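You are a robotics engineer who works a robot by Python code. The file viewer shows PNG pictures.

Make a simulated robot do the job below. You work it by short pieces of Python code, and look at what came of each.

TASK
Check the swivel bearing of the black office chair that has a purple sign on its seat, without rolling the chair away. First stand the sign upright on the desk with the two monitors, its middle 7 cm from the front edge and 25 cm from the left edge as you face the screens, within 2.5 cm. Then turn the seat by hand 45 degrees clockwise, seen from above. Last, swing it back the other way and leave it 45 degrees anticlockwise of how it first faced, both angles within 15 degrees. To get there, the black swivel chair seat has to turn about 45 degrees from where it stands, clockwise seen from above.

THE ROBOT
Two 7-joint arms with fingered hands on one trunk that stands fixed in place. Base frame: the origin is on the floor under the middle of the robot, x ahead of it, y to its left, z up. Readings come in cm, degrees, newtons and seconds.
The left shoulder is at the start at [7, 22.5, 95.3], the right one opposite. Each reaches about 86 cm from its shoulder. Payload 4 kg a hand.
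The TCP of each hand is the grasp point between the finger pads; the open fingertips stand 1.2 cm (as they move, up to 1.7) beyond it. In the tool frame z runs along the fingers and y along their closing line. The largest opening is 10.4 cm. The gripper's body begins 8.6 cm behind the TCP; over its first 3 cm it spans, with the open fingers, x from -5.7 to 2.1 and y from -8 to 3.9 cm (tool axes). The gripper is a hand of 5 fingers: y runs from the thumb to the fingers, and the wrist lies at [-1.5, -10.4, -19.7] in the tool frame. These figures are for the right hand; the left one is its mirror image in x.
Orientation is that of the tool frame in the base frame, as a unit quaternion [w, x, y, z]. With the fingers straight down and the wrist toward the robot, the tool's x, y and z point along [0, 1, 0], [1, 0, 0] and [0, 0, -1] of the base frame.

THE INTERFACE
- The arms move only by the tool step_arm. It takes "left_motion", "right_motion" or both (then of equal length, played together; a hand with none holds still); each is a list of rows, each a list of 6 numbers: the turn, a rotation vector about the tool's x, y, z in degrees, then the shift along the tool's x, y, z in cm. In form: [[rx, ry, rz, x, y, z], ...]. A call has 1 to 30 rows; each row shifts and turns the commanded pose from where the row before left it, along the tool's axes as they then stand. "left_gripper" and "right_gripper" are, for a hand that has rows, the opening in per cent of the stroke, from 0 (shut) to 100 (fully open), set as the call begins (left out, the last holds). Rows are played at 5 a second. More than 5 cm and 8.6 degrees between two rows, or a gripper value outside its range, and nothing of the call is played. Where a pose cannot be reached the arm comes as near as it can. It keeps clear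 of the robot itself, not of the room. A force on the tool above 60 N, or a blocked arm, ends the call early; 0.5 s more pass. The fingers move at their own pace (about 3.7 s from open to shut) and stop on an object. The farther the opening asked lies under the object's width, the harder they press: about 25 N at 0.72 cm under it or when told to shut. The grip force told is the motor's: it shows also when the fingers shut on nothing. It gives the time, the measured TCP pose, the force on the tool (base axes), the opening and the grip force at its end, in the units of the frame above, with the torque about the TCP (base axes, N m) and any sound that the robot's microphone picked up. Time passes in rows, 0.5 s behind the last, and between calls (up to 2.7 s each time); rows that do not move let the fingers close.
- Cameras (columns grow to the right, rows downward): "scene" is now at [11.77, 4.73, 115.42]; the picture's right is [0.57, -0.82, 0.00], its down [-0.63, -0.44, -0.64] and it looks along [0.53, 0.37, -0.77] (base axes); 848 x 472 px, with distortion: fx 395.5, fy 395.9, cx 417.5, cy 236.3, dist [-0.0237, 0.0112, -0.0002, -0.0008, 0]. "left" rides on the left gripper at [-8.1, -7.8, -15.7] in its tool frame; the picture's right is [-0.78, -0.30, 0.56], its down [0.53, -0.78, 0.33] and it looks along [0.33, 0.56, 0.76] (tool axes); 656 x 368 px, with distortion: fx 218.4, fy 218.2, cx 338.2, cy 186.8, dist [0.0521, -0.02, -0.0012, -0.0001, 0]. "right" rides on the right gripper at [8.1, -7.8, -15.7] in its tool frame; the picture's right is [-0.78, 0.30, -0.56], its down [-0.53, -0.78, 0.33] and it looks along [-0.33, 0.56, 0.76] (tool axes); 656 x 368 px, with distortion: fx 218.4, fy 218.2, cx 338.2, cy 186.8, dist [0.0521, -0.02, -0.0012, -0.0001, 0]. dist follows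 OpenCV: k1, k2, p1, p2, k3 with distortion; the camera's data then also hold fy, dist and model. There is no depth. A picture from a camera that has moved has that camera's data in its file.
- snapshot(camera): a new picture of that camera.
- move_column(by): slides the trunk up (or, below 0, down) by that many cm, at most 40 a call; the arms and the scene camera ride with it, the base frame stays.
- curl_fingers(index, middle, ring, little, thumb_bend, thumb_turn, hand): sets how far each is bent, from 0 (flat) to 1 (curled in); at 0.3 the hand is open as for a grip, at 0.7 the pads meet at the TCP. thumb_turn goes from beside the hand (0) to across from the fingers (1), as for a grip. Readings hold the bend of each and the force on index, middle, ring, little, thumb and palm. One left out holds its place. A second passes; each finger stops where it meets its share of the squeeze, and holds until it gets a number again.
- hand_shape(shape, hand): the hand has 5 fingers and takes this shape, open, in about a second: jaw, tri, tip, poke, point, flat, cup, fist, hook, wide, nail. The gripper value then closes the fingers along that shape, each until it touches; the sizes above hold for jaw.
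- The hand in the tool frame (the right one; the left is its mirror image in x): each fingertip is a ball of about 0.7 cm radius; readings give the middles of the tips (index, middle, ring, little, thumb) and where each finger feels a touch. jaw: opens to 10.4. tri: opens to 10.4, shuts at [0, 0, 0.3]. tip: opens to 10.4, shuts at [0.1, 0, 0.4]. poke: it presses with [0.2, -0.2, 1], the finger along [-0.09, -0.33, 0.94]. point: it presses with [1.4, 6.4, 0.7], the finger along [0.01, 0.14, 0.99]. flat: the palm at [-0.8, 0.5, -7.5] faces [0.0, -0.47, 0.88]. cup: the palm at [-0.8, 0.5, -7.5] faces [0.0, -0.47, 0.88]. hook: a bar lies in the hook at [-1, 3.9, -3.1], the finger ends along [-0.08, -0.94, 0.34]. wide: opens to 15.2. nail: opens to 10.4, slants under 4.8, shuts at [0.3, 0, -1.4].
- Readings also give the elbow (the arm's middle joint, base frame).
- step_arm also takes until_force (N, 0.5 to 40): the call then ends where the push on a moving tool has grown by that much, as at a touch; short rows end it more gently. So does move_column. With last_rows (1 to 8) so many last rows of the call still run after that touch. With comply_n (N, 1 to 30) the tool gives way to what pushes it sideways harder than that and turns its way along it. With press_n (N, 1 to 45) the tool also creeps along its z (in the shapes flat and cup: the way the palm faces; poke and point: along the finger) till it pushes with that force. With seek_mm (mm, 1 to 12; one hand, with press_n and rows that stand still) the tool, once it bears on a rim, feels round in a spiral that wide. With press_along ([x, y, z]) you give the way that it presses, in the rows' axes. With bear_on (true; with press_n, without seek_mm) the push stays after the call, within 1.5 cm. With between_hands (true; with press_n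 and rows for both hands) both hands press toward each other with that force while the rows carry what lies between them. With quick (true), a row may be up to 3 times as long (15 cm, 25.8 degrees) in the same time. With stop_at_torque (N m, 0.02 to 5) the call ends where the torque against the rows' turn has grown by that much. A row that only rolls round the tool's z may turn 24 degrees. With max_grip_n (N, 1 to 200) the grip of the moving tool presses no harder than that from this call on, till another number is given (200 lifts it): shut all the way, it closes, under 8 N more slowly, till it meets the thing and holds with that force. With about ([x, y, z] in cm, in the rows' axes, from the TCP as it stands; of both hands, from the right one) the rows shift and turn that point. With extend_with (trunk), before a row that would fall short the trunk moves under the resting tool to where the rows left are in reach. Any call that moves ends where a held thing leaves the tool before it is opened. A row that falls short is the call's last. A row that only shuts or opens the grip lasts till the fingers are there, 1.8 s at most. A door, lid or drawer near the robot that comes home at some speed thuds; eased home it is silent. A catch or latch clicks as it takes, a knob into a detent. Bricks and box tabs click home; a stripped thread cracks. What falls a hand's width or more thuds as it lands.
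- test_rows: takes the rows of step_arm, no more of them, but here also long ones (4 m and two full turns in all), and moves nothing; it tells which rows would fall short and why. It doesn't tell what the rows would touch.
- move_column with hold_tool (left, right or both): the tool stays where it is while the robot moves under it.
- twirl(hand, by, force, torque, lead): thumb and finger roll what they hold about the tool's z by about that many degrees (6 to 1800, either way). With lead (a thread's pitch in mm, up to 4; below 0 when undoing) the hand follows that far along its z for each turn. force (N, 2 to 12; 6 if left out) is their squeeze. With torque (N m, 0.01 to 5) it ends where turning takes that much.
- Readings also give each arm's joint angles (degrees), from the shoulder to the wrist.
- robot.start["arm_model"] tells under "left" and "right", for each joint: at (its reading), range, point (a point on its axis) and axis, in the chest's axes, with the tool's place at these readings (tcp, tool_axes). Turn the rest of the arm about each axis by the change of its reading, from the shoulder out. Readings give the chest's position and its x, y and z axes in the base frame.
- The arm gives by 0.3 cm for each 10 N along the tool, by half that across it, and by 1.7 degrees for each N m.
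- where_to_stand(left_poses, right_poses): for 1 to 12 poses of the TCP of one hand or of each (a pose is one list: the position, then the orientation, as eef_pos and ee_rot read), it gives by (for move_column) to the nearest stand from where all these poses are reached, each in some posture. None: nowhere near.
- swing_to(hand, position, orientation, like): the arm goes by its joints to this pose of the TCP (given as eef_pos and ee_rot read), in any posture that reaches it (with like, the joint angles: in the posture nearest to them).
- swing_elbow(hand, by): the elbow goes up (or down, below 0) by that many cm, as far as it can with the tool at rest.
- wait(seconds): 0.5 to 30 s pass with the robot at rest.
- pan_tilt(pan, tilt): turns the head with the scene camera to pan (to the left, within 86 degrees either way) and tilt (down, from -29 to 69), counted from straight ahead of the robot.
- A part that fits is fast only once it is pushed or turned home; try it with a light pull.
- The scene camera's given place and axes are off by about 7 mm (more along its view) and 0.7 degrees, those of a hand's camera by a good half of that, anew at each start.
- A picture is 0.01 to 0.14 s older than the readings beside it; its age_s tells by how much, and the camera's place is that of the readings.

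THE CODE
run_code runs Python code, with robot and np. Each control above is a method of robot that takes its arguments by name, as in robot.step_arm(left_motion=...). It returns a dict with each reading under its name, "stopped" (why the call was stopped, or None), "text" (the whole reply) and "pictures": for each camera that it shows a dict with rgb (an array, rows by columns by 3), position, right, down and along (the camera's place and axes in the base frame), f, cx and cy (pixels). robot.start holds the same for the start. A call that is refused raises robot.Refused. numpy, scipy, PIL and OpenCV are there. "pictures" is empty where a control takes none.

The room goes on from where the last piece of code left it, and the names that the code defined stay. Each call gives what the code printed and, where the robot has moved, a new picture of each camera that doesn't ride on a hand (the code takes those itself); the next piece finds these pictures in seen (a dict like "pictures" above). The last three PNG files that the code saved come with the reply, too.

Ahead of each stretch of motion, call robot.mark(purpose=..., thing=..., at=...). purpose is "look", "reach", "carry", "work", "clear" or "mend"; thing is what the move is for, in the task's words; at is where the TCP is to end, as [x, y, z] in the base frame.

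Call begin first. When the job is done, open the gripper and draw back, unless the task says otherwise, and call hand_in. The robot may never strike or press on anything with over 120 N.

Request:
begin()

```text
The code runs in /workdir/runs/start0.
time_s: 0.0
left_eef_pos: [39.28, 48.27, 104.0]
left_ee_rot: [0.0, 0.707, 0.708, -0.001]
left_contact_force: [0.1, 0.0, 0.4]
left_torque: [-0.01, -0.04, 0.04]
left_grip_width: 10.34
left_grasp_force: 0.1
left_shape: jaw
left_bend: [0.3, 0.3, 0.3, 0.3, 0.3, 0.97]
left_finger forces: [0.0, 0.1, 0.0, 0.2, 0.1, 0.1]
left_fingertips: [[-0.56, 5.8, 0.39], [1.09, 5.95, 0.38], [2.86, 5.95, 0.02], [4.3, 5.69, -1.91], [0.02, -5.94, 0.22]]
left_joint angles: [17.6, 100.7, 27.2, 98.3, 101.1, -95.8, 13.1]
left_elbow: [6.49, 54.66, 102.47]
right_eef_pos: [57.67, 6.16, 106.63]
right_ee_rot: [0.0, 0.707, 0.707, 0.0]
right_contact_force: [-0.4, 0.0, 1.0]
right_torque: [-0.01, 0.01, -0.01]
right_grip_width: 10.38
right_grasp_force: 0.0
right_shape: jaw
right_bend: [0.3, 0.3, 0.3, 0.3, 0.3, 0.97]
right_finger forces: [0.0, 0.1, 0.1, 0.0, 0.0, 0.1]
right_fingertips: [[0.6, 5.76, 0.32], [-1.1, 5.91, 0.34], [-2.82, 5.89, -0.03], [-4.27, 5.72, -1.93], [0.01, -5.86, 0.2]]
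right_joint angles: [122.7, 0.3, -80.9, 59.4, -98.3, 95.6, -121.6]
right_elbow: [34.56, -20.62, 113.25]
trunk travel left (down, up): [-44.8, 49.2]
chest position: [0.0, 0.13, 95.43]
chest axes: [[1.0, 0.0, -0.0001], [0.0, 1.0, -0.0002], [0.0001, 0.0002, 1.0]]
head pan, tilt: [34.9, 50.0]
at 0 s; pictures: scene
```

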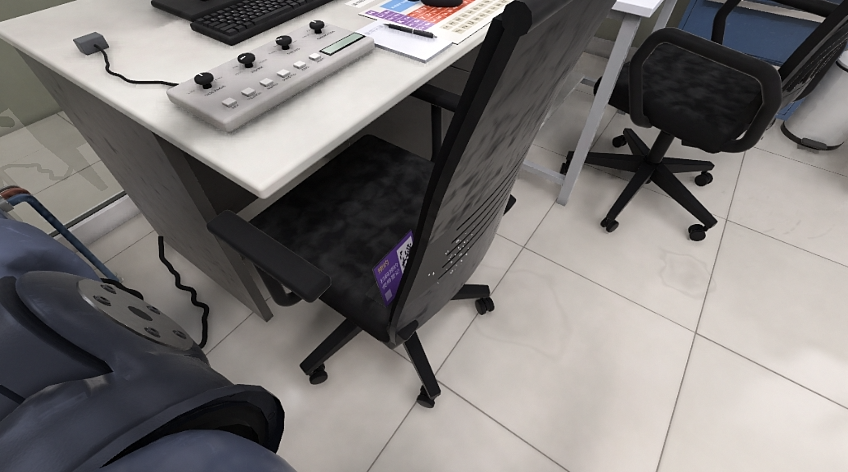

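```python
import numpy as np, cv2, json
from PIL import Image
print(robot.start.keys())
print(robot.start['arm_model'])
def save(p,name,scale=2,crop=None):
    im=Image.fromarray(p['rgb'])
    if crop: im=im.crop(crop)
    im=im.resize((int(im.width*scale),int(im.height*scale)),Image.LANCZOS); im.save(name)
P={}
for c in ['scene','left','right']:
    r=robot.snapshot(camera=c)
    p=r['pictures'][c]; P[c]=p
    print(c,{k:v for k,v in p.items() if k!='rgb'})
    save(p,f'{c}0.png')
```

```text
dict_keys(['stopped', 'text', 'time_s', 'left_eef_pos', 'left_ee_rot', 'left_contact_force', 'left_torque', 'left_grip_width', 'left_grasp_force', 'left_shape', 'left_bend', 'left_finger forces', 'left_fingertips', 'left_joint angles', 'left_elbow', 'right_eef_pos', 'right_ee_rot', 'right_contact_force', 'right_torque', 'right_grip_width', 'right_grasp_force', 'right_shape', 'right_bend', 'right_finger forces', 'right_fingertips', 'right_joint angles', 'right_elbow', 'trunk travel left (down, up)', 'chest position', 'chest axes', 'head pan, tilt', 'pictures', 'arm_model'])
{'left': {'at': [17.55, 100.67, 27.19, 98.32, 101.07, -95.79, 13.13], 'range': [[-66.0, 170.0], [-23.0, 147.0], [-147.0, 147.0], [2.0, 144.0], [-164.0, 164.0], [-115.0, 115.0], [-172.0, 172.0]], 'point': [[6.99, 15.48, 0.01], [6.99, 22.48, 0.01], [6.43, 32.21, 1.76], [6.57, 54.74, 7.24], [13.74, 54.41, 14.37], [28.77, 49.65, 28.36], [32.08, 49.65, 23.97]], 'axis': [[0.0, -1.0, -0.0002], [0.9534, -0.0001, 0.3017], [0.0558, -0.9827, -0.1767], [0.6994, 0.1648, -0.6955], [-0.7131, 0.226, -0.6636], [-0.1812, -0.9739, -0.137], [-0.6018, -0.0003, 0.7986]], 'slides': [False, False, False, False, False, False, False], 'tcp': [39.22, 48.16, 8.64], 'tool_axes': [[-0.0001, 1.0, 0.0003], [1.0, 0.0001, 0.0], [0.0, 0.0003, -1.0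]]}, 'right': {'at': [122.73, 0.25, -80.9, 59.41, -98.3, 95.62, -121.59], 'range': [[-66.0, 170.0], [-23.0, 147.0], [-147.0, 147.0], [2.0, 144.0], [-164.0, 164.0], [-115.0, 115.0], [-172.0, 172.0]], 'point': [[6.99, -15.52, 0.0], [6.99, -22.52, 0.0], [15.31, -22.57, 5.36], [34.58, -20.7, 18.12], [39.66, -13.3, 22.8], [47.19, 4.56, 31.07], [50.5, 4.57, 26.67]], 'axis': [[0.0, -1.0, -0.0002], [0.5409, 0.0002, -0.8411], [0.8411, -0.0046, 0.5409], [-0.5346, -0.1584, 0.8301], [0.3576, 0.8476, 0.392], [-0.6805, 0.524, -0.5122], [0.6015, 0.0003, -0.7989]], 'slides': [False, False, False, False, False, False, False], 'tcp': [57.63, 6.07, 11.34], 'tool_axes': [[0.0, 1.0, 0.0003], [1.0, 0.0, -0.0004], [-0.0004, 0.0003, -1.0]]}}
scene {'position': array([ 11.77,   4.73, 115.42]), 'right': array([ 5.715e-01, -8.206e-01,  1.000e-04]), 'down': array([-0.6283, -0.4376, -0.6432]), 'along': array([ 0.5279,  0.3675, -0.7657]), 'f': 395.5, 'cx': 417.5, 'cy': 236.3, 'fy': 395.9, 'dist': array([-0.0237,  0.0112, -0.0002, -0.0008,  0.    ]), 'model': 'radial', 'age_s': 0.038}
left {'position': array([ 31.53,  40.03, 119.63]), 'right': array([-0.2959, -0.7765, -0.5562]), 'down': array([-0.7772,  0.5343, -0.3324]), 'along': array([ 0.5553,  0.334 , -0.7616]), 'f': 218.4, 'cx': 338.2, 'cy': 186.8, 'fy': 218.2, 'dist': array([ 0.0521, -0.02  , -0.0012, -0.0001,  0.    ]), 'model': 'radial', 'age_s': 0.041}
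right {'position': array([ 49.98,  14.31, 122.24]), 'right': array([ 0.2965, -0.7768,  0.5556]), 'down': array([-0.7771, -0.5344, -0.3325]), 'along': array([ 0.5552, -0.3332, -0.7621]), 'f': 218.4, 'cx': 338.2, 'cy': 186.8, 'fy': 218.2, 'dist': array([ 0.0521, -0.02  , -0.0012, -0.0001,  0.    ]), 'model': 'radial', 'age_s': 0.036}
at 0 s; pictures: scene0.png, left0.png, right0.png
```

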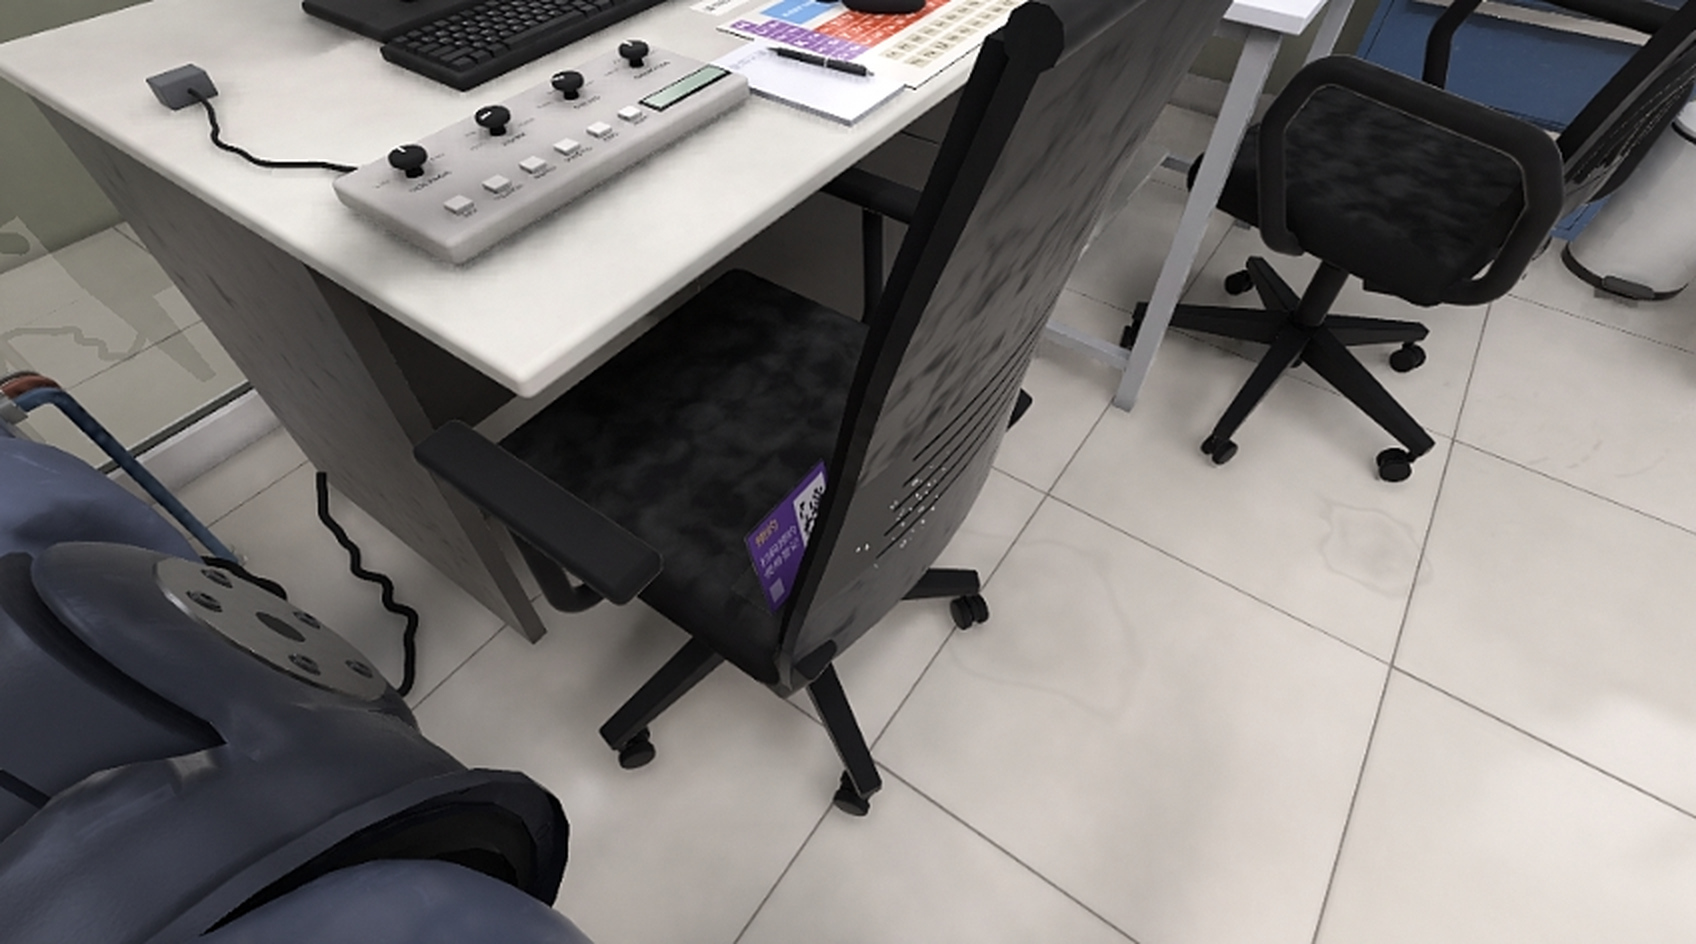

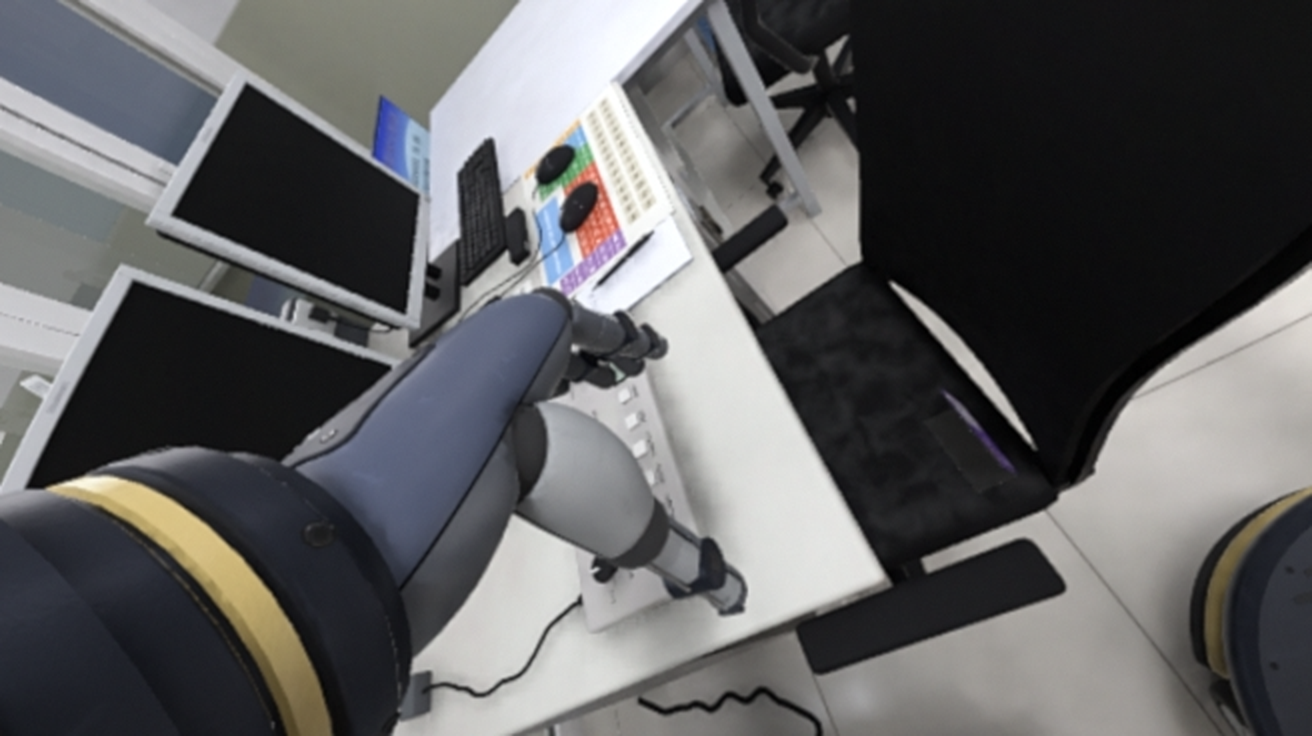

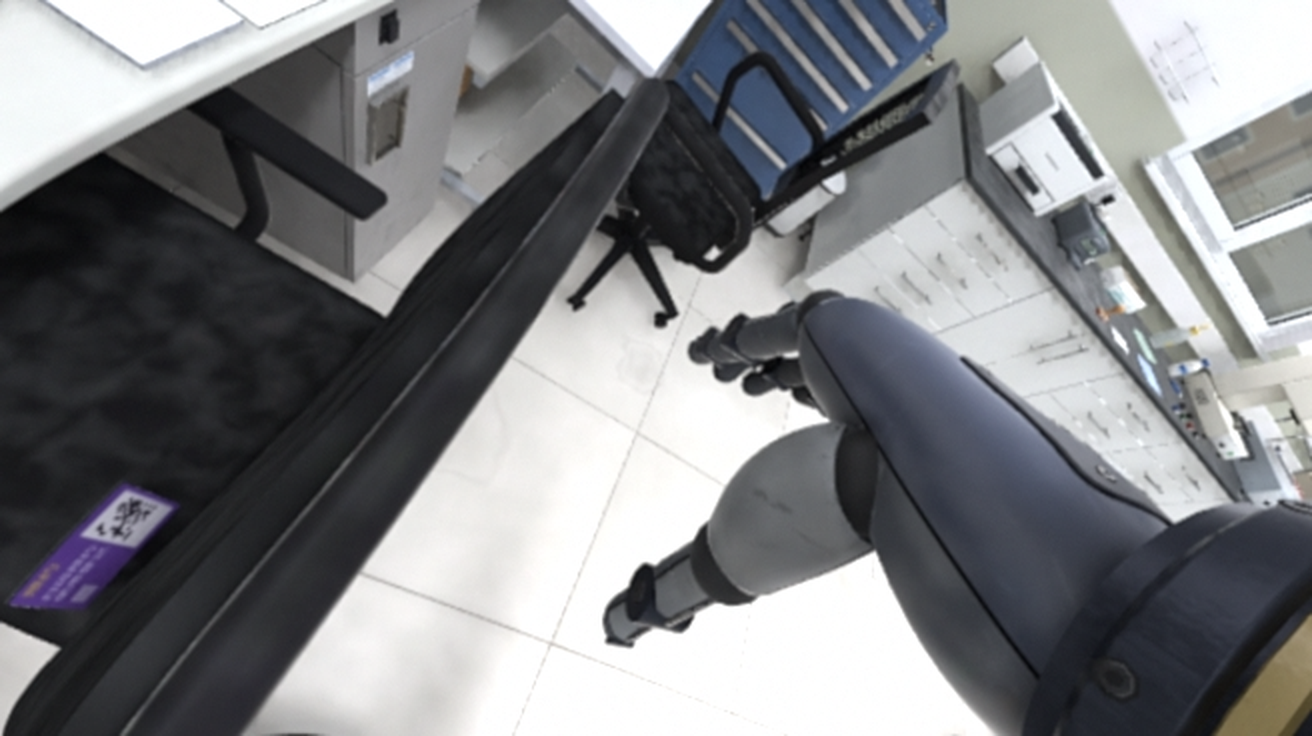

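```python
def ray(p,u,v):
    K=np.array([[p['f'],0,p['cx']],[0,p.get('fy',p['f']),p['cy']],[0,0,1]])
    x,y=cv2.undistortPoints(np.array([[[u,v]]],float),K,np.array(p['dist'],float))[0,0]
    d=x*p['right']+y*p['down']+p['along']; return np.array(p['position'],float),d/np.linalg.norm(d)
def onz(p,u,v,z):
    o,d=ray(p,u,v); return o+d*(z-o[2])/d[2]
def tri(*obs):
    A=np.zeros((3,3));b=np.zeros(3);R=[]
    for p,u,v in obs:
        o,d=ray(p,u,v);M=np.eye(3)-np.outer(d,d);A+=M;b+=M@o;R.append((o,M))
    X=np.linalg.solve(A,b); return X,[round(float(np.linalg.norm(M@(X-o))),2) for o,M in R]
def proj(p,X):
    X=np.atleast_2d(np.array(X,float))-p['position']
    c=np.stack([X@p['right'],X@p['down'],X@p['along']],1)
    K=np.array([[p['f'],0,p['cx']],[0,p.get('fy',p['f']),p['cy']],[0,0,1]])
    return cv2.projectPoints(c,np.zeros(3),np.zeros(3),K,np.array(p['dist'],float))[0][:,0]
from PIL import ImageDraw
def zoom(p,name,box,s=8,gamma=1.0,pts=None,step=10):
    a=p['rgb'].astype(float)/255
    a=(a**gamma*255).astype(np.uint8)
    im=Image.fromarray(a).crop(box); im=im.resize((im.width*s,im.height*s),Image.BICUBIC)
    d=ImageDraw.Draw(im)
    for u in range((box[0]//step+1)*step,box[2],step):
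        x=(u-box[0]+0.5)*s; d.line([(x,0),(x,8)],fill=(255,255,0)); d.text((x+2,8),str(u),fill=(255,0,0))
    for v in range((box[1]//step+1)*step,box[3],step):
        y=(v-box[1]+0.5)*s; d.line([(0,y),(8,y)],fill=(255,255,0)); d.text((10,y-5),str(v),fill=(255,0,0))
    if pts is not None:
        for u,v in pts:
            x=(u-box[0]+0.5)*s;y=(v-box[1]+0.5)*s; d.ellipse([x-3,y-3,x+3,y+3],outline=(0,255,0))
    im.save(name)
np.set_printoptions(precision=2,suppress=True)
zoom(P['scene'],'a.png',(350,215,440,320),10,0.55)
zoom(P['left'],'b.png',(445,180,535,260),12,0.5)
zoom(P['right'],'c.png',(0,225,110,330),10,0.55)
```

```text
at 0 s; pictures: a.png, b.png, c.png
```

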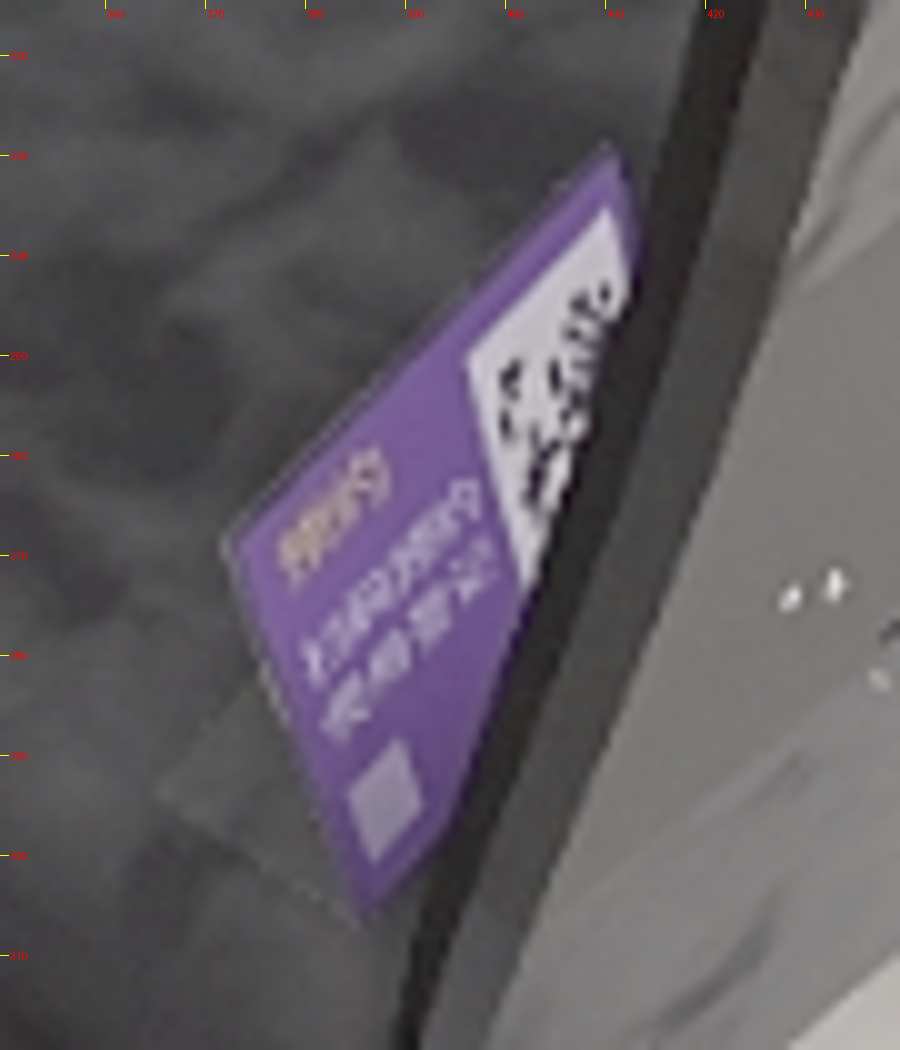

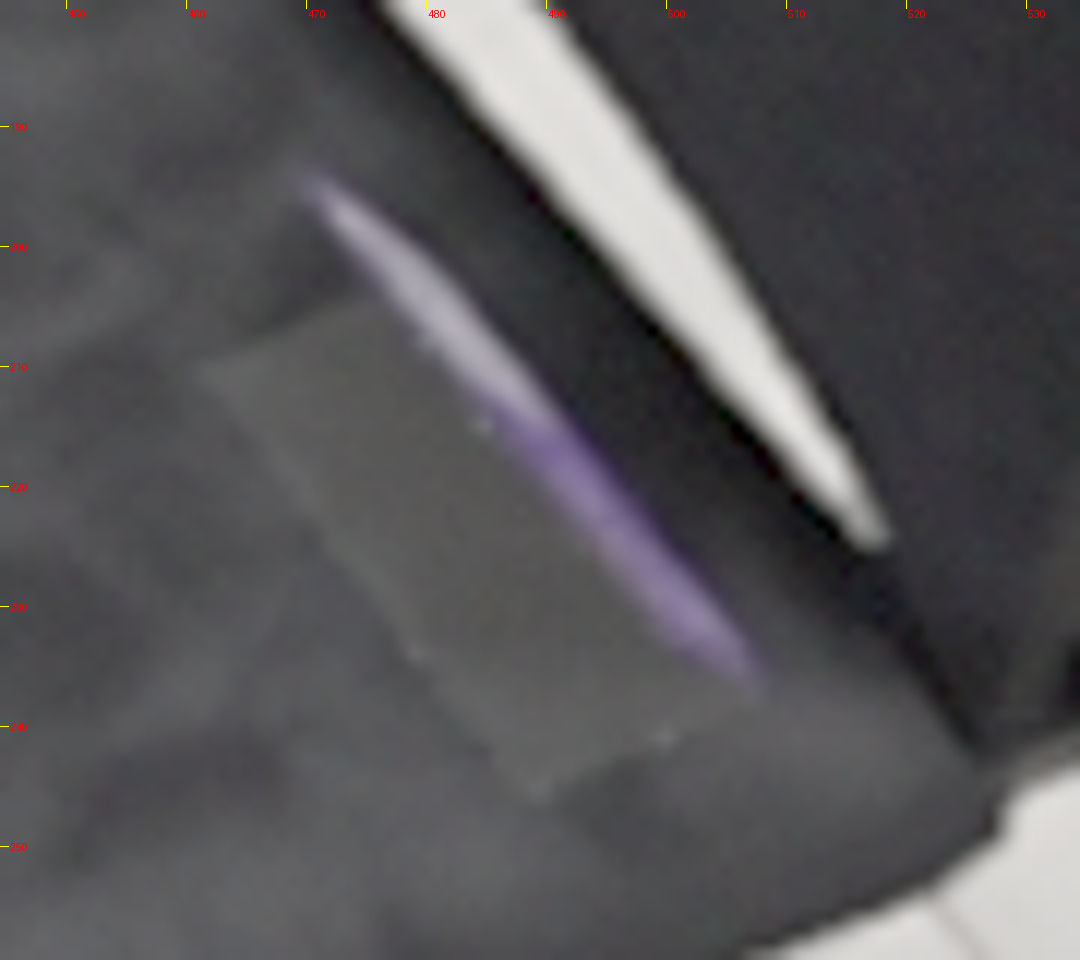

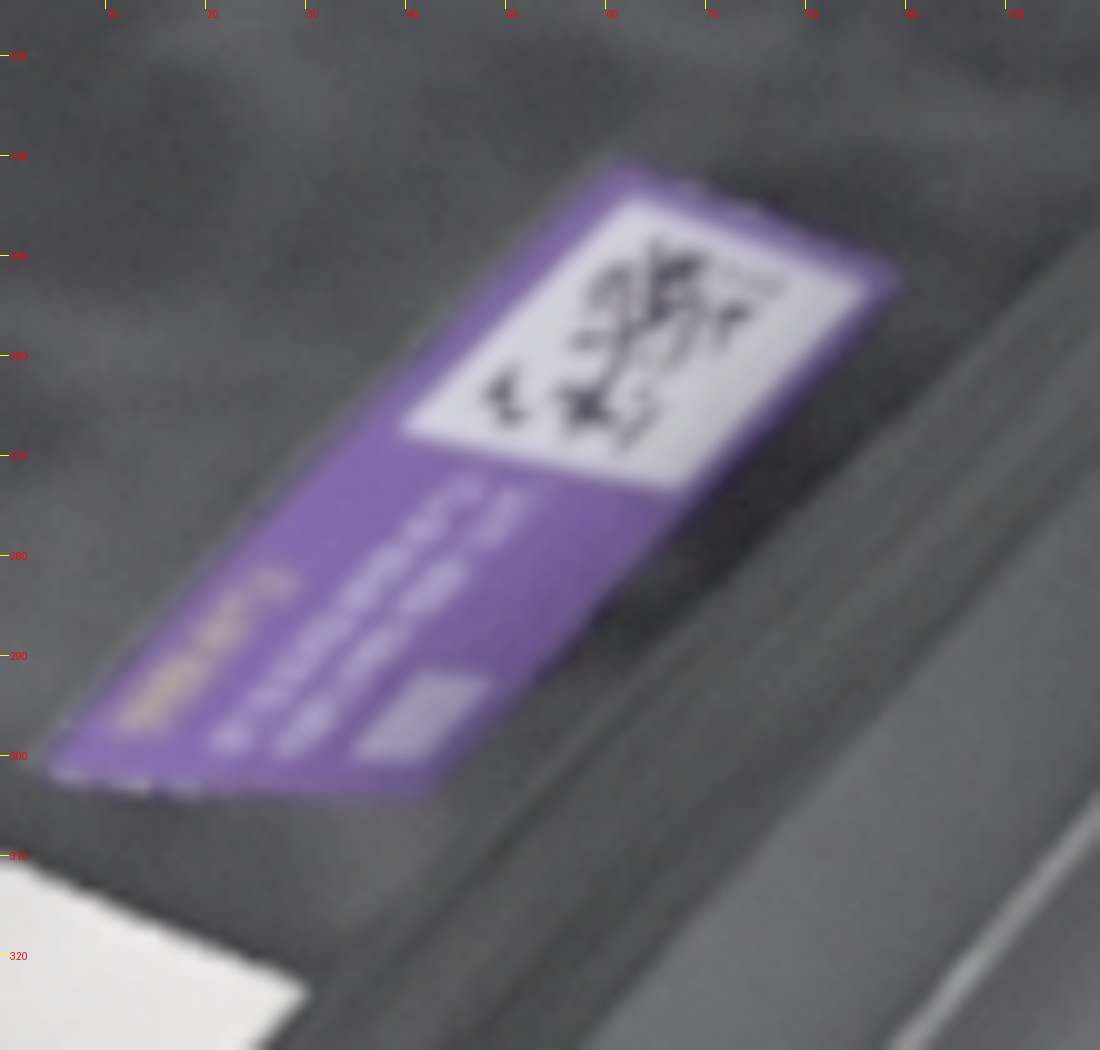

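```python
S,L,R_=P['scene'],P['left'],P['right']
print('TL',tri((S,372.5,269),(R_,4,301.7)))
print('TR',tri((S,410.5,229),(R_,61,240.3)), tri((S,410.5,229),(R_,61,240.3),(L,469.5,193.5)))
print('BL',tri((S,386.3,306.5),(R_,42,304.2)),tri((S,386.3,306.5),(R_,42,304.2),(L,508.5,237)))
print('foot near',tri((S,365,294),(L,489.5,246.3)))
print('desk corner',tri((S,262,195),(L,445,291)))
print('armrest', tri((S,207,226),(L,408,336)), tri((S,331,281),(L,515,269)),tri((S,311,301),(L,533,295)),tri((S,226,210),(L,398,313)))
print('notepad',tri((S,425,61),(L,346,130),(R_,72,33)))
zoom(S,'a.png',(150,20,470,320),4,0.8,step=20)
zoom(L,'b.png',(270,100,560,368),4,0.8,step=20)
```

```text
TL (array([39.34, 33.72, 60.41]), [0.42, 0.42])
TR (array([50.31, 33.74, 60.5 ]), [0.56, 0.56]) (array([50.54, 33.97, 60.18]), [0.61, 0.56, 0.27])
BL (array([39.37, 31.71, 49.84]), [0.53, 0.53]) (array([39.71, 32.09, 49.13]), [0.61, 0.67, 0.56])
foot near (array([40.08, 37.13, 47.92]), [0.01, 0.01])
desk corner (array([33.41, 48.11, 74.31]), [0.04, 0.04])
armrest (array([28.6 , 62.09, 62.83]), [0.08, 0.08]) (array([33.04, 36.5 , 61.84]), [0.08, 0.08]) (array([28.45, 36.68, 61.65]), [0.05, 0.05]) (array([33.05, 62.15, 63.13]), [0.19, 0.19])
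notepad (array([78.45, 50.3 , 76.2 ]), [0.89, 0.32, 0.64])
at 0 s; pictures: a.png, b.png
```

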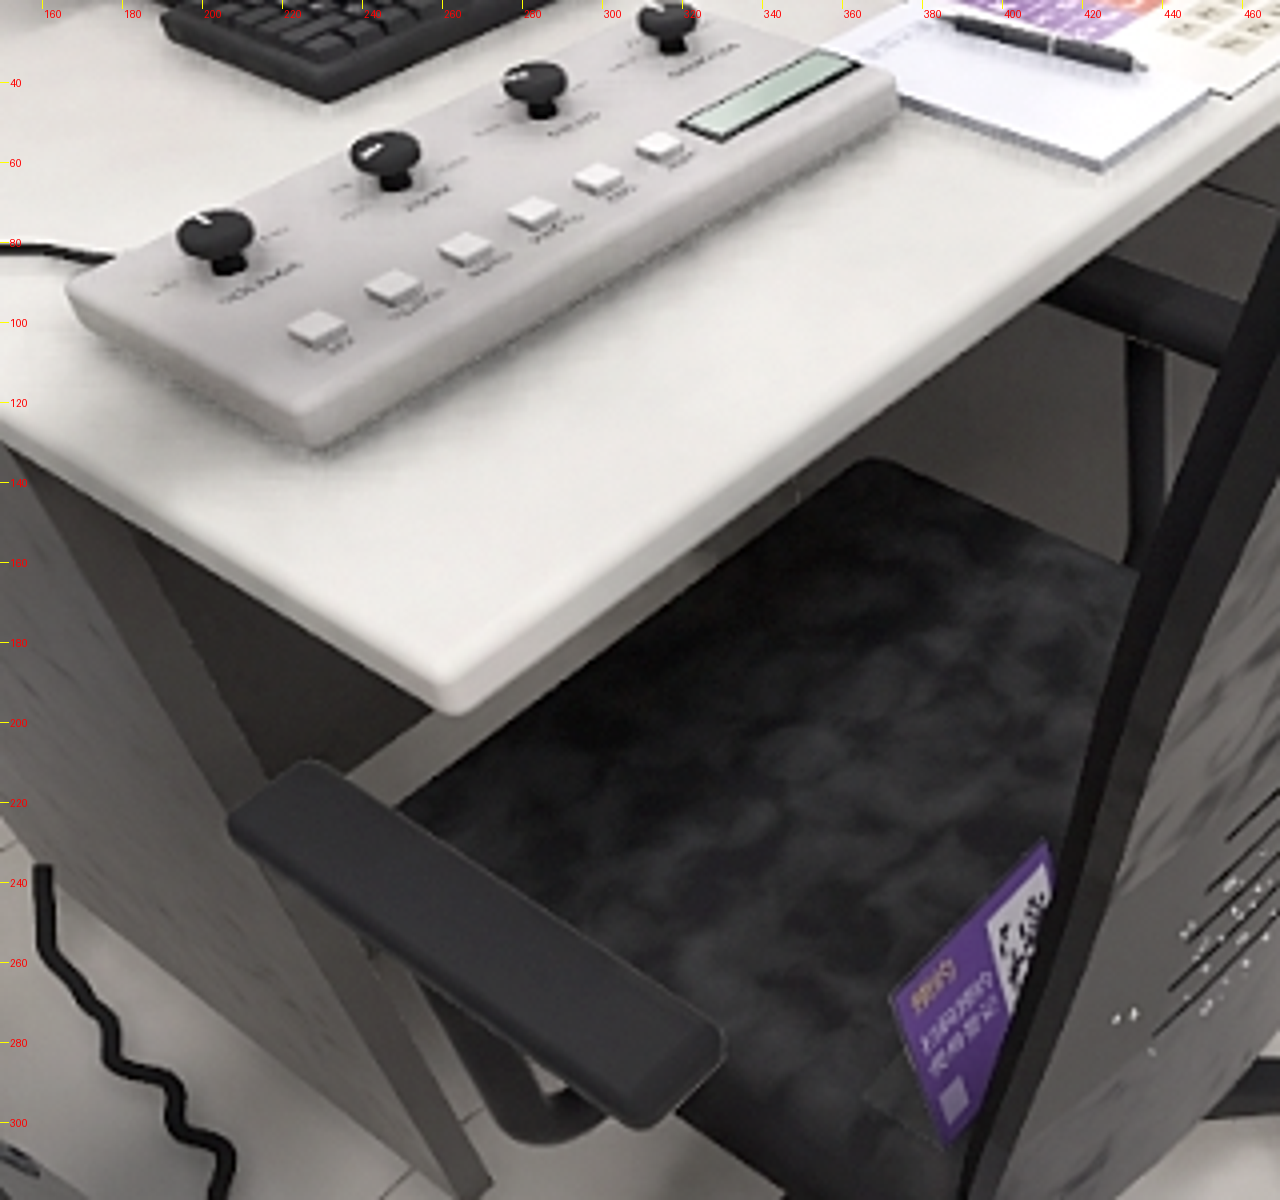

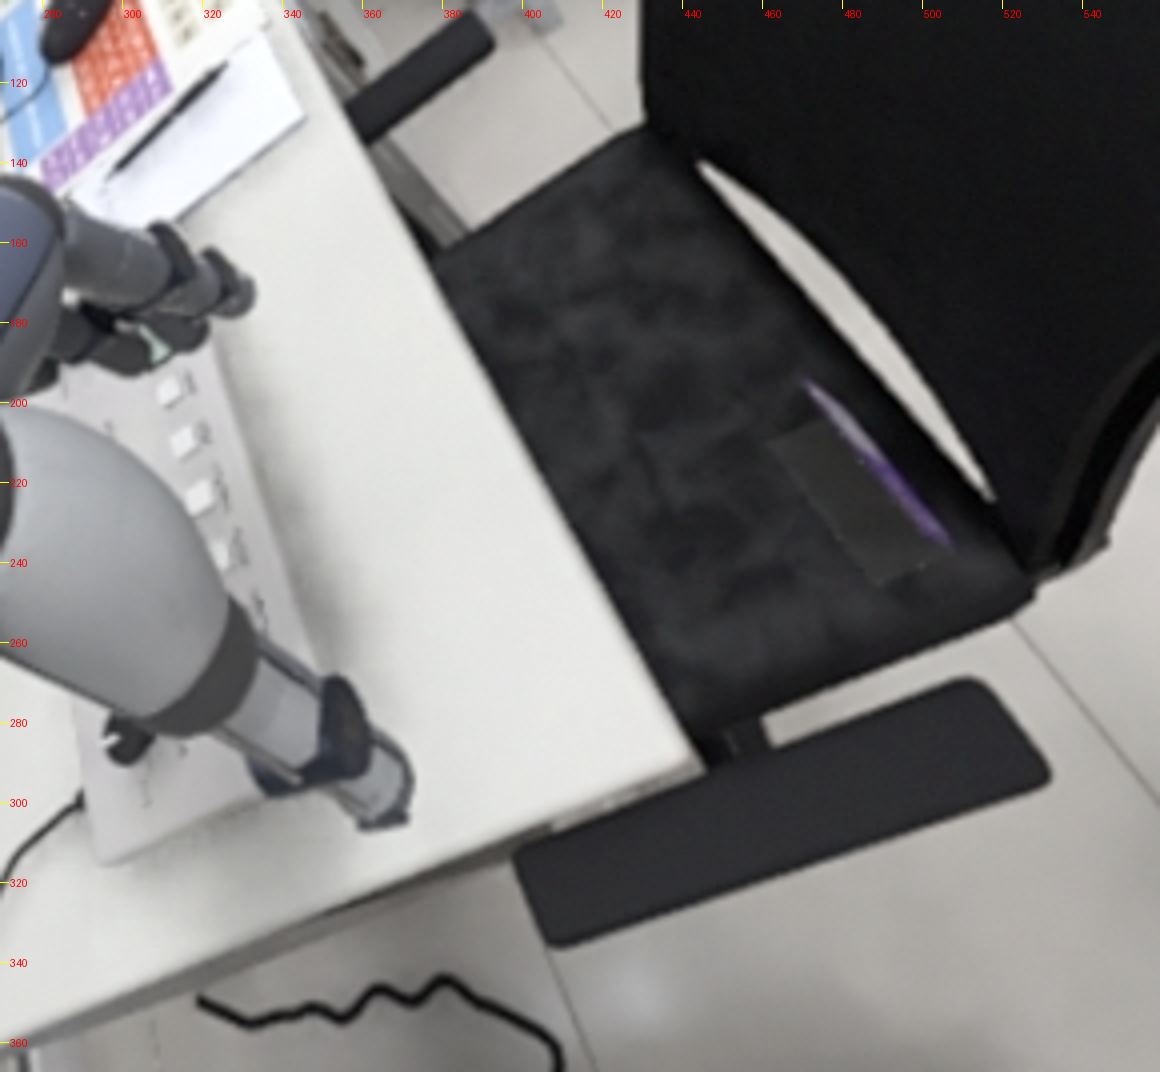

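```python
zoom(S,'a.png',(240,260,520,430),5,0.6,step=10)
zoom(S,'b.png',(370,0,640,360),4,0.55,step=20)
zoom(R_,'c.png',(0,0,360,368),4,0.55,step=20)
```

```text
at 0 s; pictures: a.png, b.png, c.png
```

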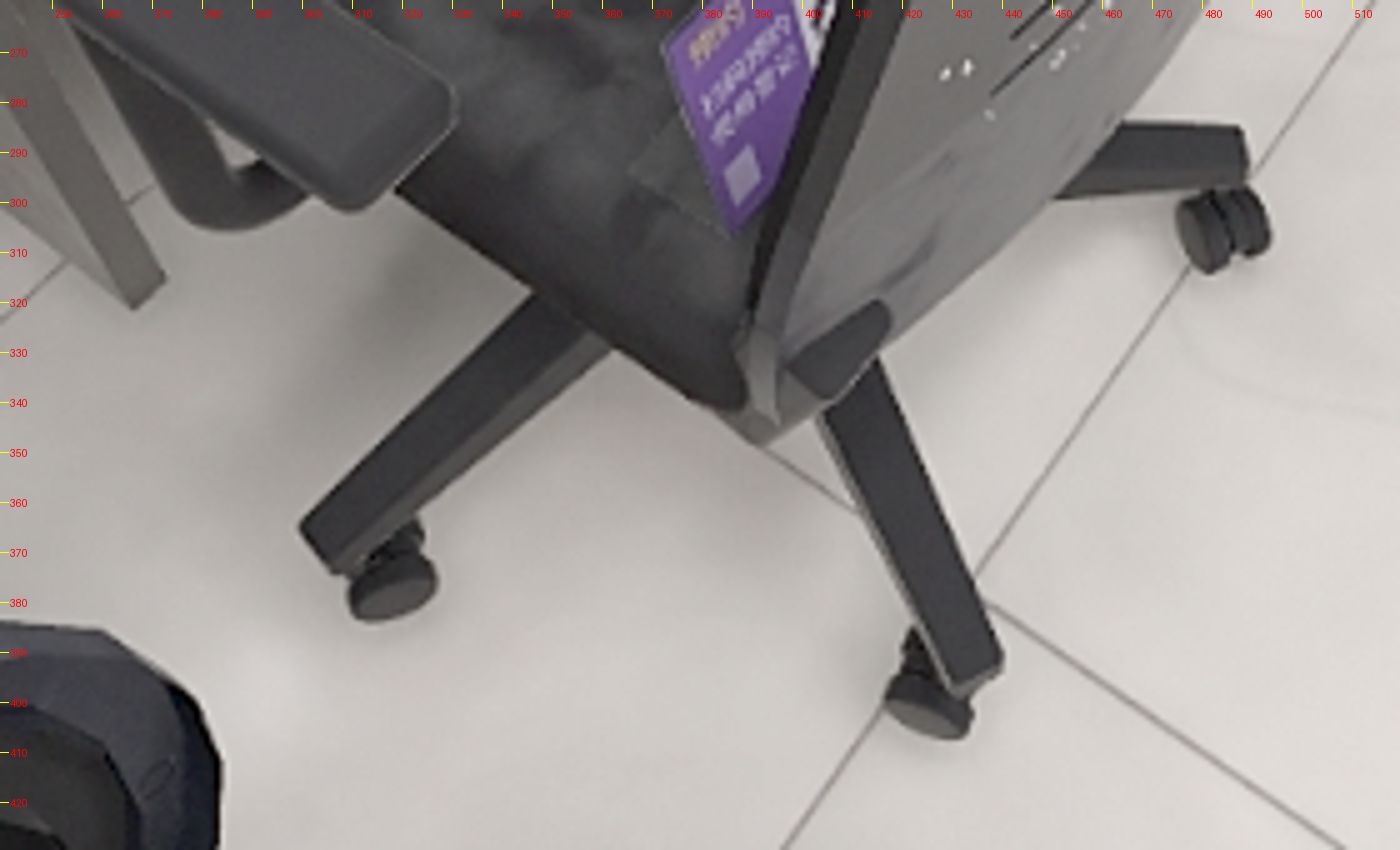

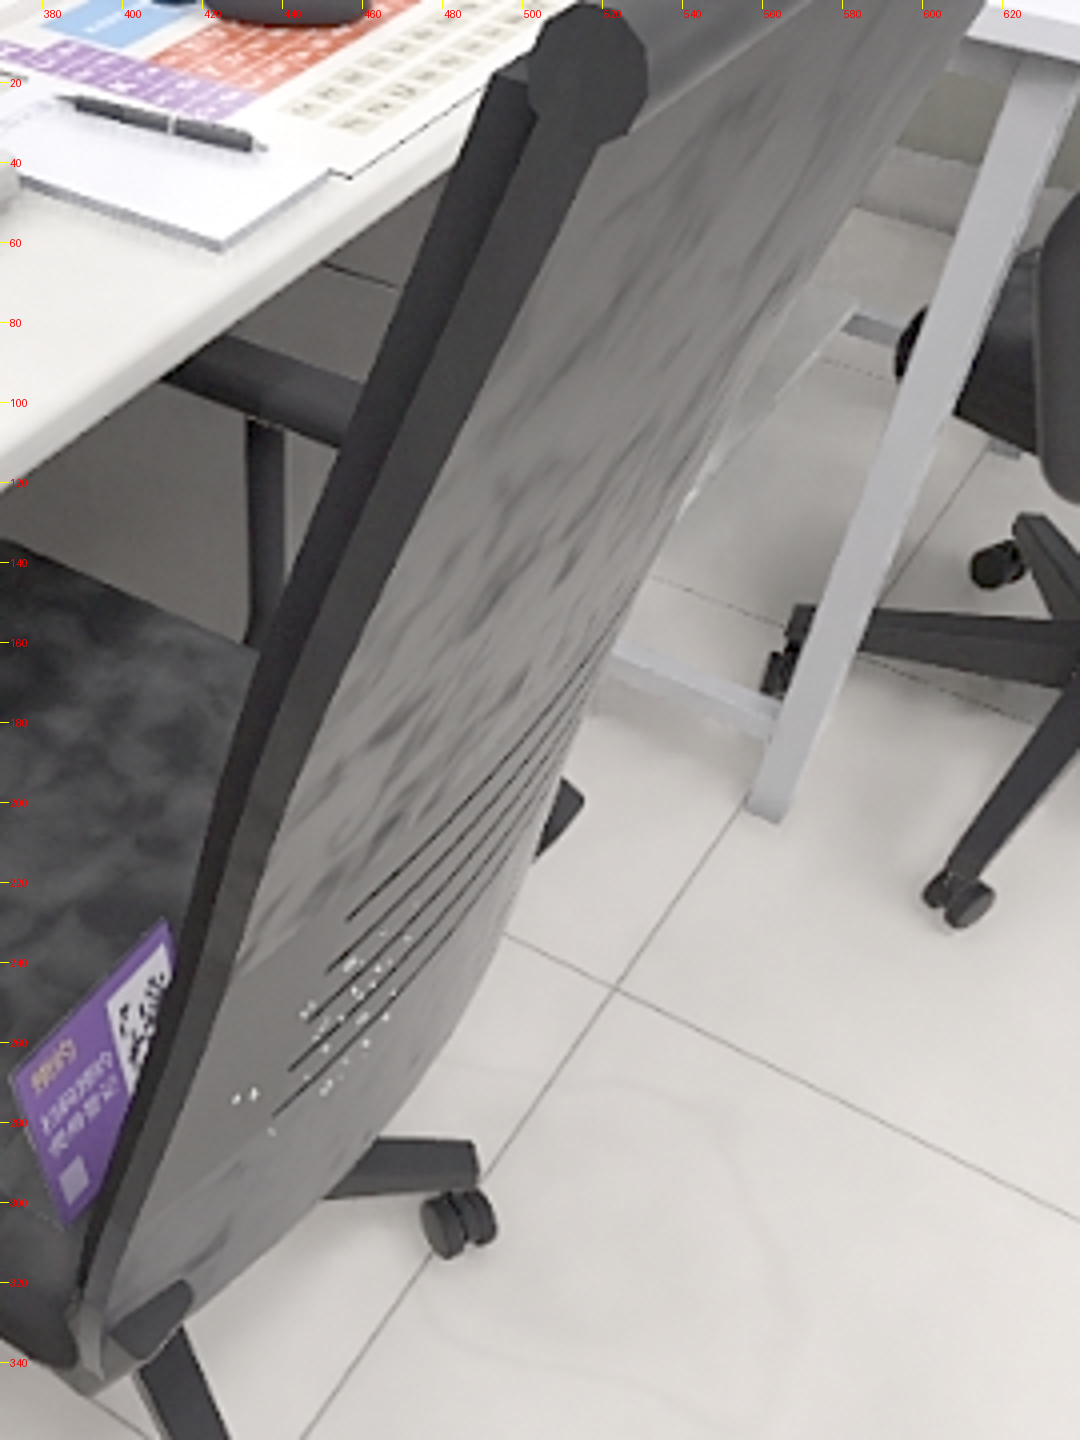

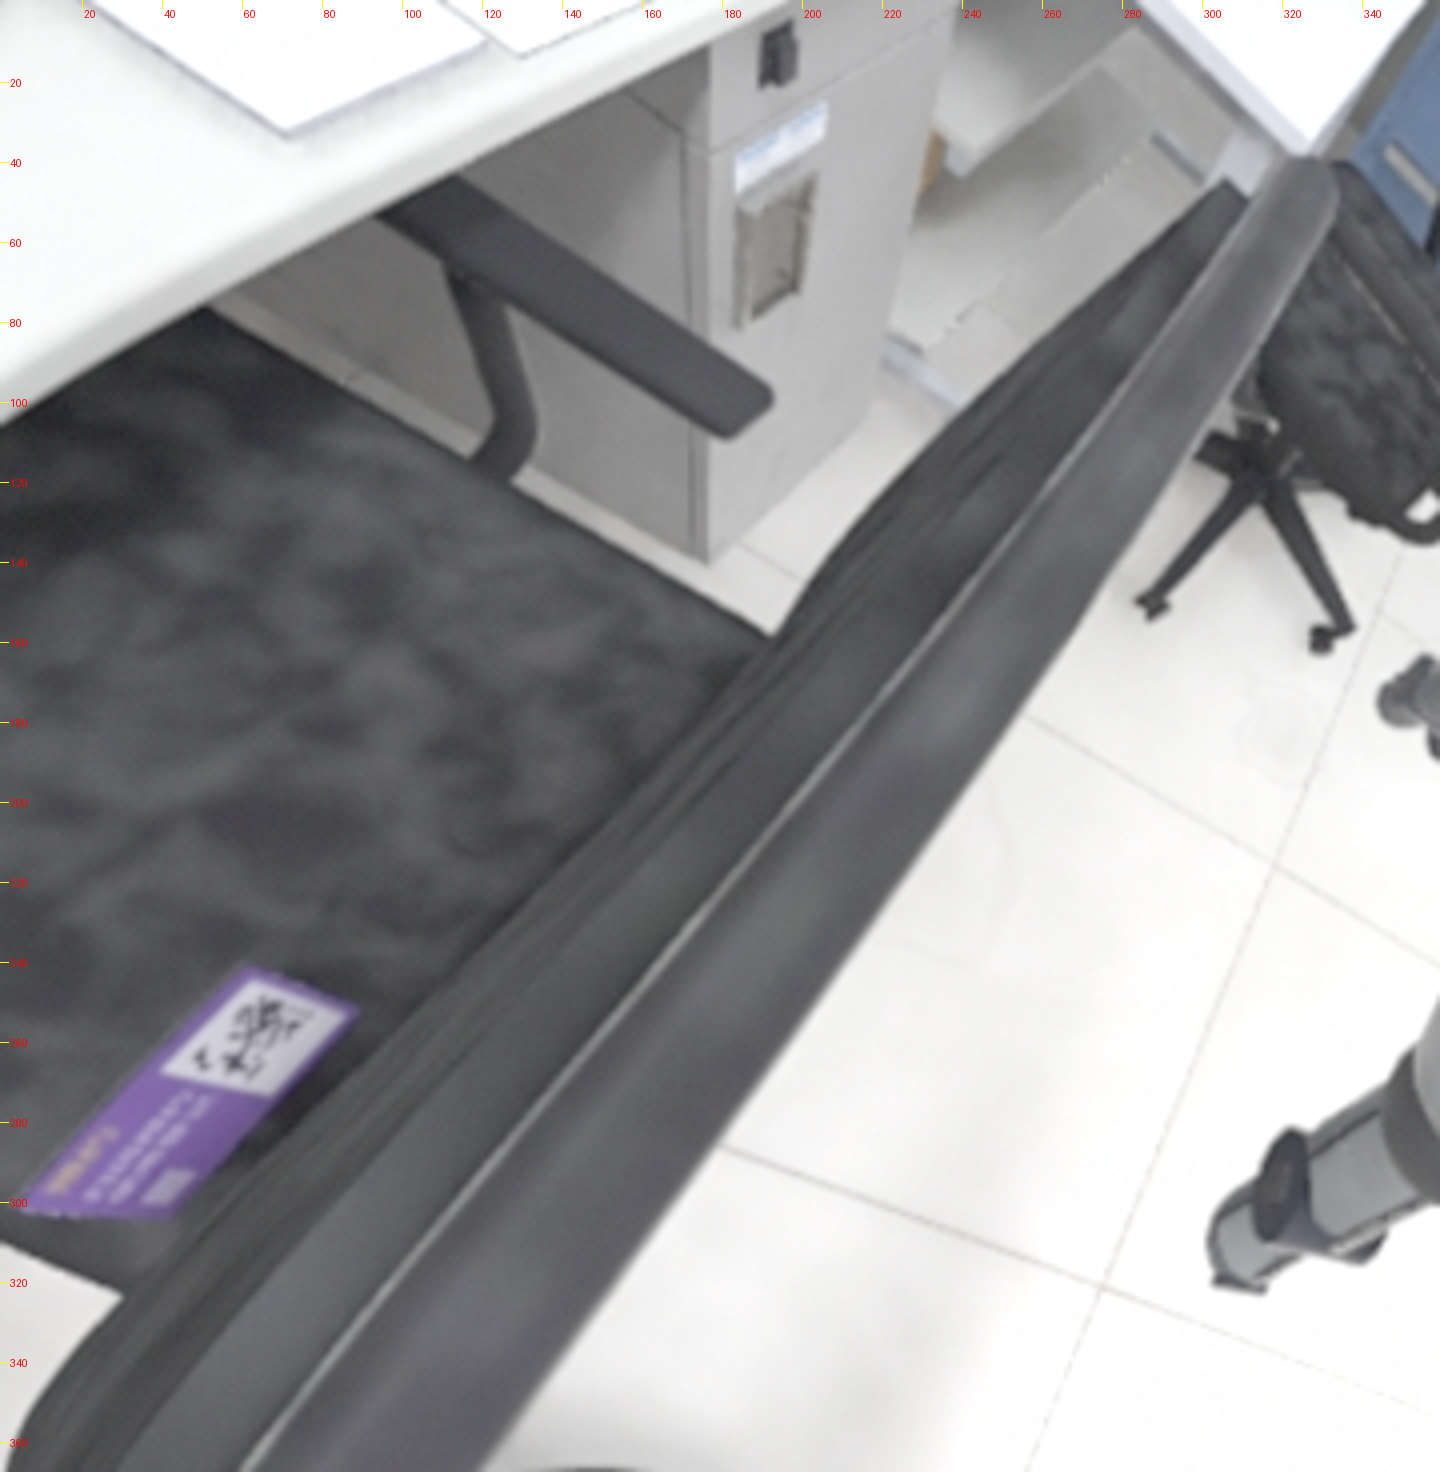

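```python
from scipy.optimize import least_squares
legs=[(302.5,369),(435,395),(488.5,289),(513,198)]
for z in [7,9,11]:
    pts=np.array([onz(S,u,v,z) for u,v in legs])[:,:2]
    def f(q):
        return np.concatenate([q[:2]+q[2]*np.array([np.cos(q[3]+i*2*np.pi/5),np.sin(q[3]+i*2*np.pi/5)])-pts[i] for i in range(4)])
    r=least_squares(f,[55,47,30,3.1]);print(z,pts.tolist() if 0 else pts.ravel(),r.x,r.fun)
print('far armrest rear',tri((L,393,110),(R_,181,109)),tri((L,388,101.5),(R_,193,99)))
print('seat front right',onz(S,367,134,48))
print('floor',onz(S,696,333,0),onz(R_,318.5,215.5,0),tri((S,696,333),(R_,318.5,215.5)))
for u,v in [(523,246.5),(435.5,378),(725.5,219.5),(266,321),(272.5,315.5),(561,204)]: print((u,v),onz(S,u,v,0))
print(onz(R_,274.5,321.5,0),onz(R_,176,140,0))
print('desk top corner',tri((S,261,187),(L,441,287)))
for z in [75,76]:
    print('z',z)
    for u,v in [(261,187),(350,128),(440,67),(152,119),(0,36),(228,131),(374,49),(425,62),(457,44)]: print((u,v),onz(S,u,v,z))
    for u,v in [(441,287),(378,165),(350,112),(346,129),(300,340)]: print('L',(u,v),onz(L,u,v,z))
    for u,v in [(72,34),(130,14),(0,96),(160,7)]: print('R',(u,v),onz(R_,u,v,z))
def onx(p,u,v,x):
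    o,d=ray(p,u,v); return o+d*(x-o[0])/d[0]
for x in [33,35]:
    print('x',x)
    for u,v in [(516,18),(516,0),(531,18),(501,18),(493,19),(520,35),(459,100),(484,100),(433,165),(453,165),(416,230),(431,230),(389,320),(397,320),(391,348)]: print((u,v),onx(S,u,v,x))
print('back bottom corner',tri((S,391,345),(L,528,247)))
```

```text
7 [ 28.3   55.47  43.57  21.12  81.41  25.31 123.85  37.31] [71.28 44.07 37.93  2.61] [ 10.2    7.66  -0.55  -2.34   5.19 -15.93 -14.84  10.61]
9 [ 27.99  54.53  42.98  20.81  80.13  24.93 121.78  36.71] [70.18 43.34 37.23  2.61] [ 10.01   7.52  -0.54  -2.3    5.1  -15.64 -14.56  10.42]
11 [ 27.69  53.6   42.4   20.51  78.84  24.55 119.71  36.11] [69.09 42.62 36.53  2.61] [  9.82   7.38  -0.53  -2.25   5.   -15.35 -14.29  10.22]
far armrest rear (array([84.78, 36.76, 63.97]), [0.14, 0.14]) (array([88.95, 36.53, 64.37]), [0.04, 0.04])
seat front right [81.24 70.62 48.  ]
floor [109.12 -35.88   0.  ] [110.87 -33.31  -0.  ] (array([114.88, -37.35,  -7.39]), [1.08, 1.08])
(523, 246.5) [109.81  24.91  -0.  ]
(435.5, 378) [49.81 24.74  0.  ]
(725.5, 219.5) [168.99 -36.05   0.  ]
(266, 321) [33.9  79.93  0.  ]
(272.5, 315.5) [36.49 79.72  0.  ]
(561, 204) [139.25  21.63   0.  ]
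[ 49.83 -33.04   0.  ] [106.03  52.45  -0.  ]
desk top corner (array([33.97, 48.24, 75.49]), [0.1, 0.1])
z 75
(261, 187) [34.16 48.83 75.  ]
(350, 128) [53.08 47.77 75.  ]
(440, 67) [80.33 46.7  75.  ]
(152, 119) [34.95 78.95 75.  ]
(0, 36) [ 33.97 140.02  75.  ]
(228, 131) [40.41 64.6  75.  ]
(374, 49) [78.85 63.25 75.  ]
(425, 62) [80.34 50.51 75.  ]
(457, 44) [91.6  49.35 75.  ]
L (441, 287) [34.09 48.28 75.  ]
L (378, 165) [62.67 47.54 75.  ]
L (350, 112) [84.43 47.3  75.  ]
L (346, 129) [79.76 50.68 75.  ]
L (300, 340) [35.04 81.67 75.  ]
R (72, 34) [78.9  51.83 75.  ]
R (130, 14) [90.53 50.88 75.  ]
R (0, 96) [63.3  48.87 75.  ]
R (160, 7) [97.37 49.8  75.  ]
z 76
(261, 187) [33.6  47.73 76.  ]
(350, 128) [52.06 46.71 76.  ]
(440, 67) [78.63 45.66 76.  ]
(152, 119) [34.37 77.12 76.  ]
(0, 36) [ 33.42 136.68  76.  ]
(228, 131) [39.7  63.12 76.  ]
(374, 49) [77.19 61.8  76.  ]
(425, 62) [78.64 49.37 76.  ]
(457, 44) [89.63 48.24 76.  ]
L (441, 287) [34.03 48.09 76.  ]
L (378, 165) [61.98 47.37 76.  ]
L (350, 112) [83.24 47.13 76.  ]
L (346, 129) [78.68 50.44 76.  ]
L (300, 340) [34.96 80.74 76.  ]
R (72, 34) [78.29 51.04 76.  ]
R (130, 14) [89.67 50.11 76.  ]
R (0, 96) [63.01 48.14 76.  ]
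R (160, 7) [96.37 49.04 76.  ]
x 33
(516, 18) [ 33.    13.14 106.92]
(516, 0) [ 33.    13.32 107.76]
(531, 18) [ 33.    12.33 107.11]
(501, 18) [ 33.    14.   106.73]
(493, 19) [ 33.    14.46 106.58]
(520, 35) [ 33.    12.75 106.14]
(459, 100) [ 33.    16.13 101.08]
(484, 100) [ 33.    14.32 101.71]
(433, 165) [33.   17.98 94.63]
(453, 165) [33.   16.15 95.5 ]
(416, 230) [33.   19.69 85.48]
(431, 230) [33.   17.93 86.65]
(389, 320) [33.   24.78 61.29]
(397, 320) [33.   23.18 63.01]
(391, 348) [33.   25.07 50.93]
x 35
(516, 18) [ 35.    13.94 106.12]
(516, 0) [ 35.    14.12 107.04]
(531, 18) [ 35.    13.04 106.32]
(501, 18) [ 35.    14.87 105.92]
(493, 19) [ 35.    15.37 105.75]
(520, 35) [ 35.    13.5  105.27]
(459, 100) [35.   17.2  99.73]
(484, 100) [ 35.    15.22 100.41]
(433, 165) [35.   19.23 92.67]
(453, 165) [35.   17.23 93.63]
(416, 230) [35.   21.1  82.66]
(431, 230) [35.   19.17 83.94]
(389, 320) [35.   26.67 56.19]
(397, 320) [35.   24.92 58.07]
(391, 348) [35.   26.98 44.86]
back bottom corner (array([37.36, 29.15, 39.23]), [0.01, 0.01])
at 0 s; pictures: none, as the robot has not moved
```

```python
def avg(cam,n=6):
    ps=[robot.snapshot(camera=cam)['pictures'][cam] for _ in range(n)]
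    p=dict(ps[0]); p['rgb']=np.mean([q['rgb'].astype(float) for q in ps],0).round().astype(np.uint8); return p
S=avg('scene');L=avg('left');R_=avg('right')
zoom(L,'a.png',(255,0,455,170),7,0.9,step=10)
zoom(L,'b.png',(190,250,460,368),6,0.9,step=10)
zoom(L,'c.png',(420,60,656,330),5,0.5,step=10)
```

```text
at 0 s; pictures: a.png, b.png, c.png
```

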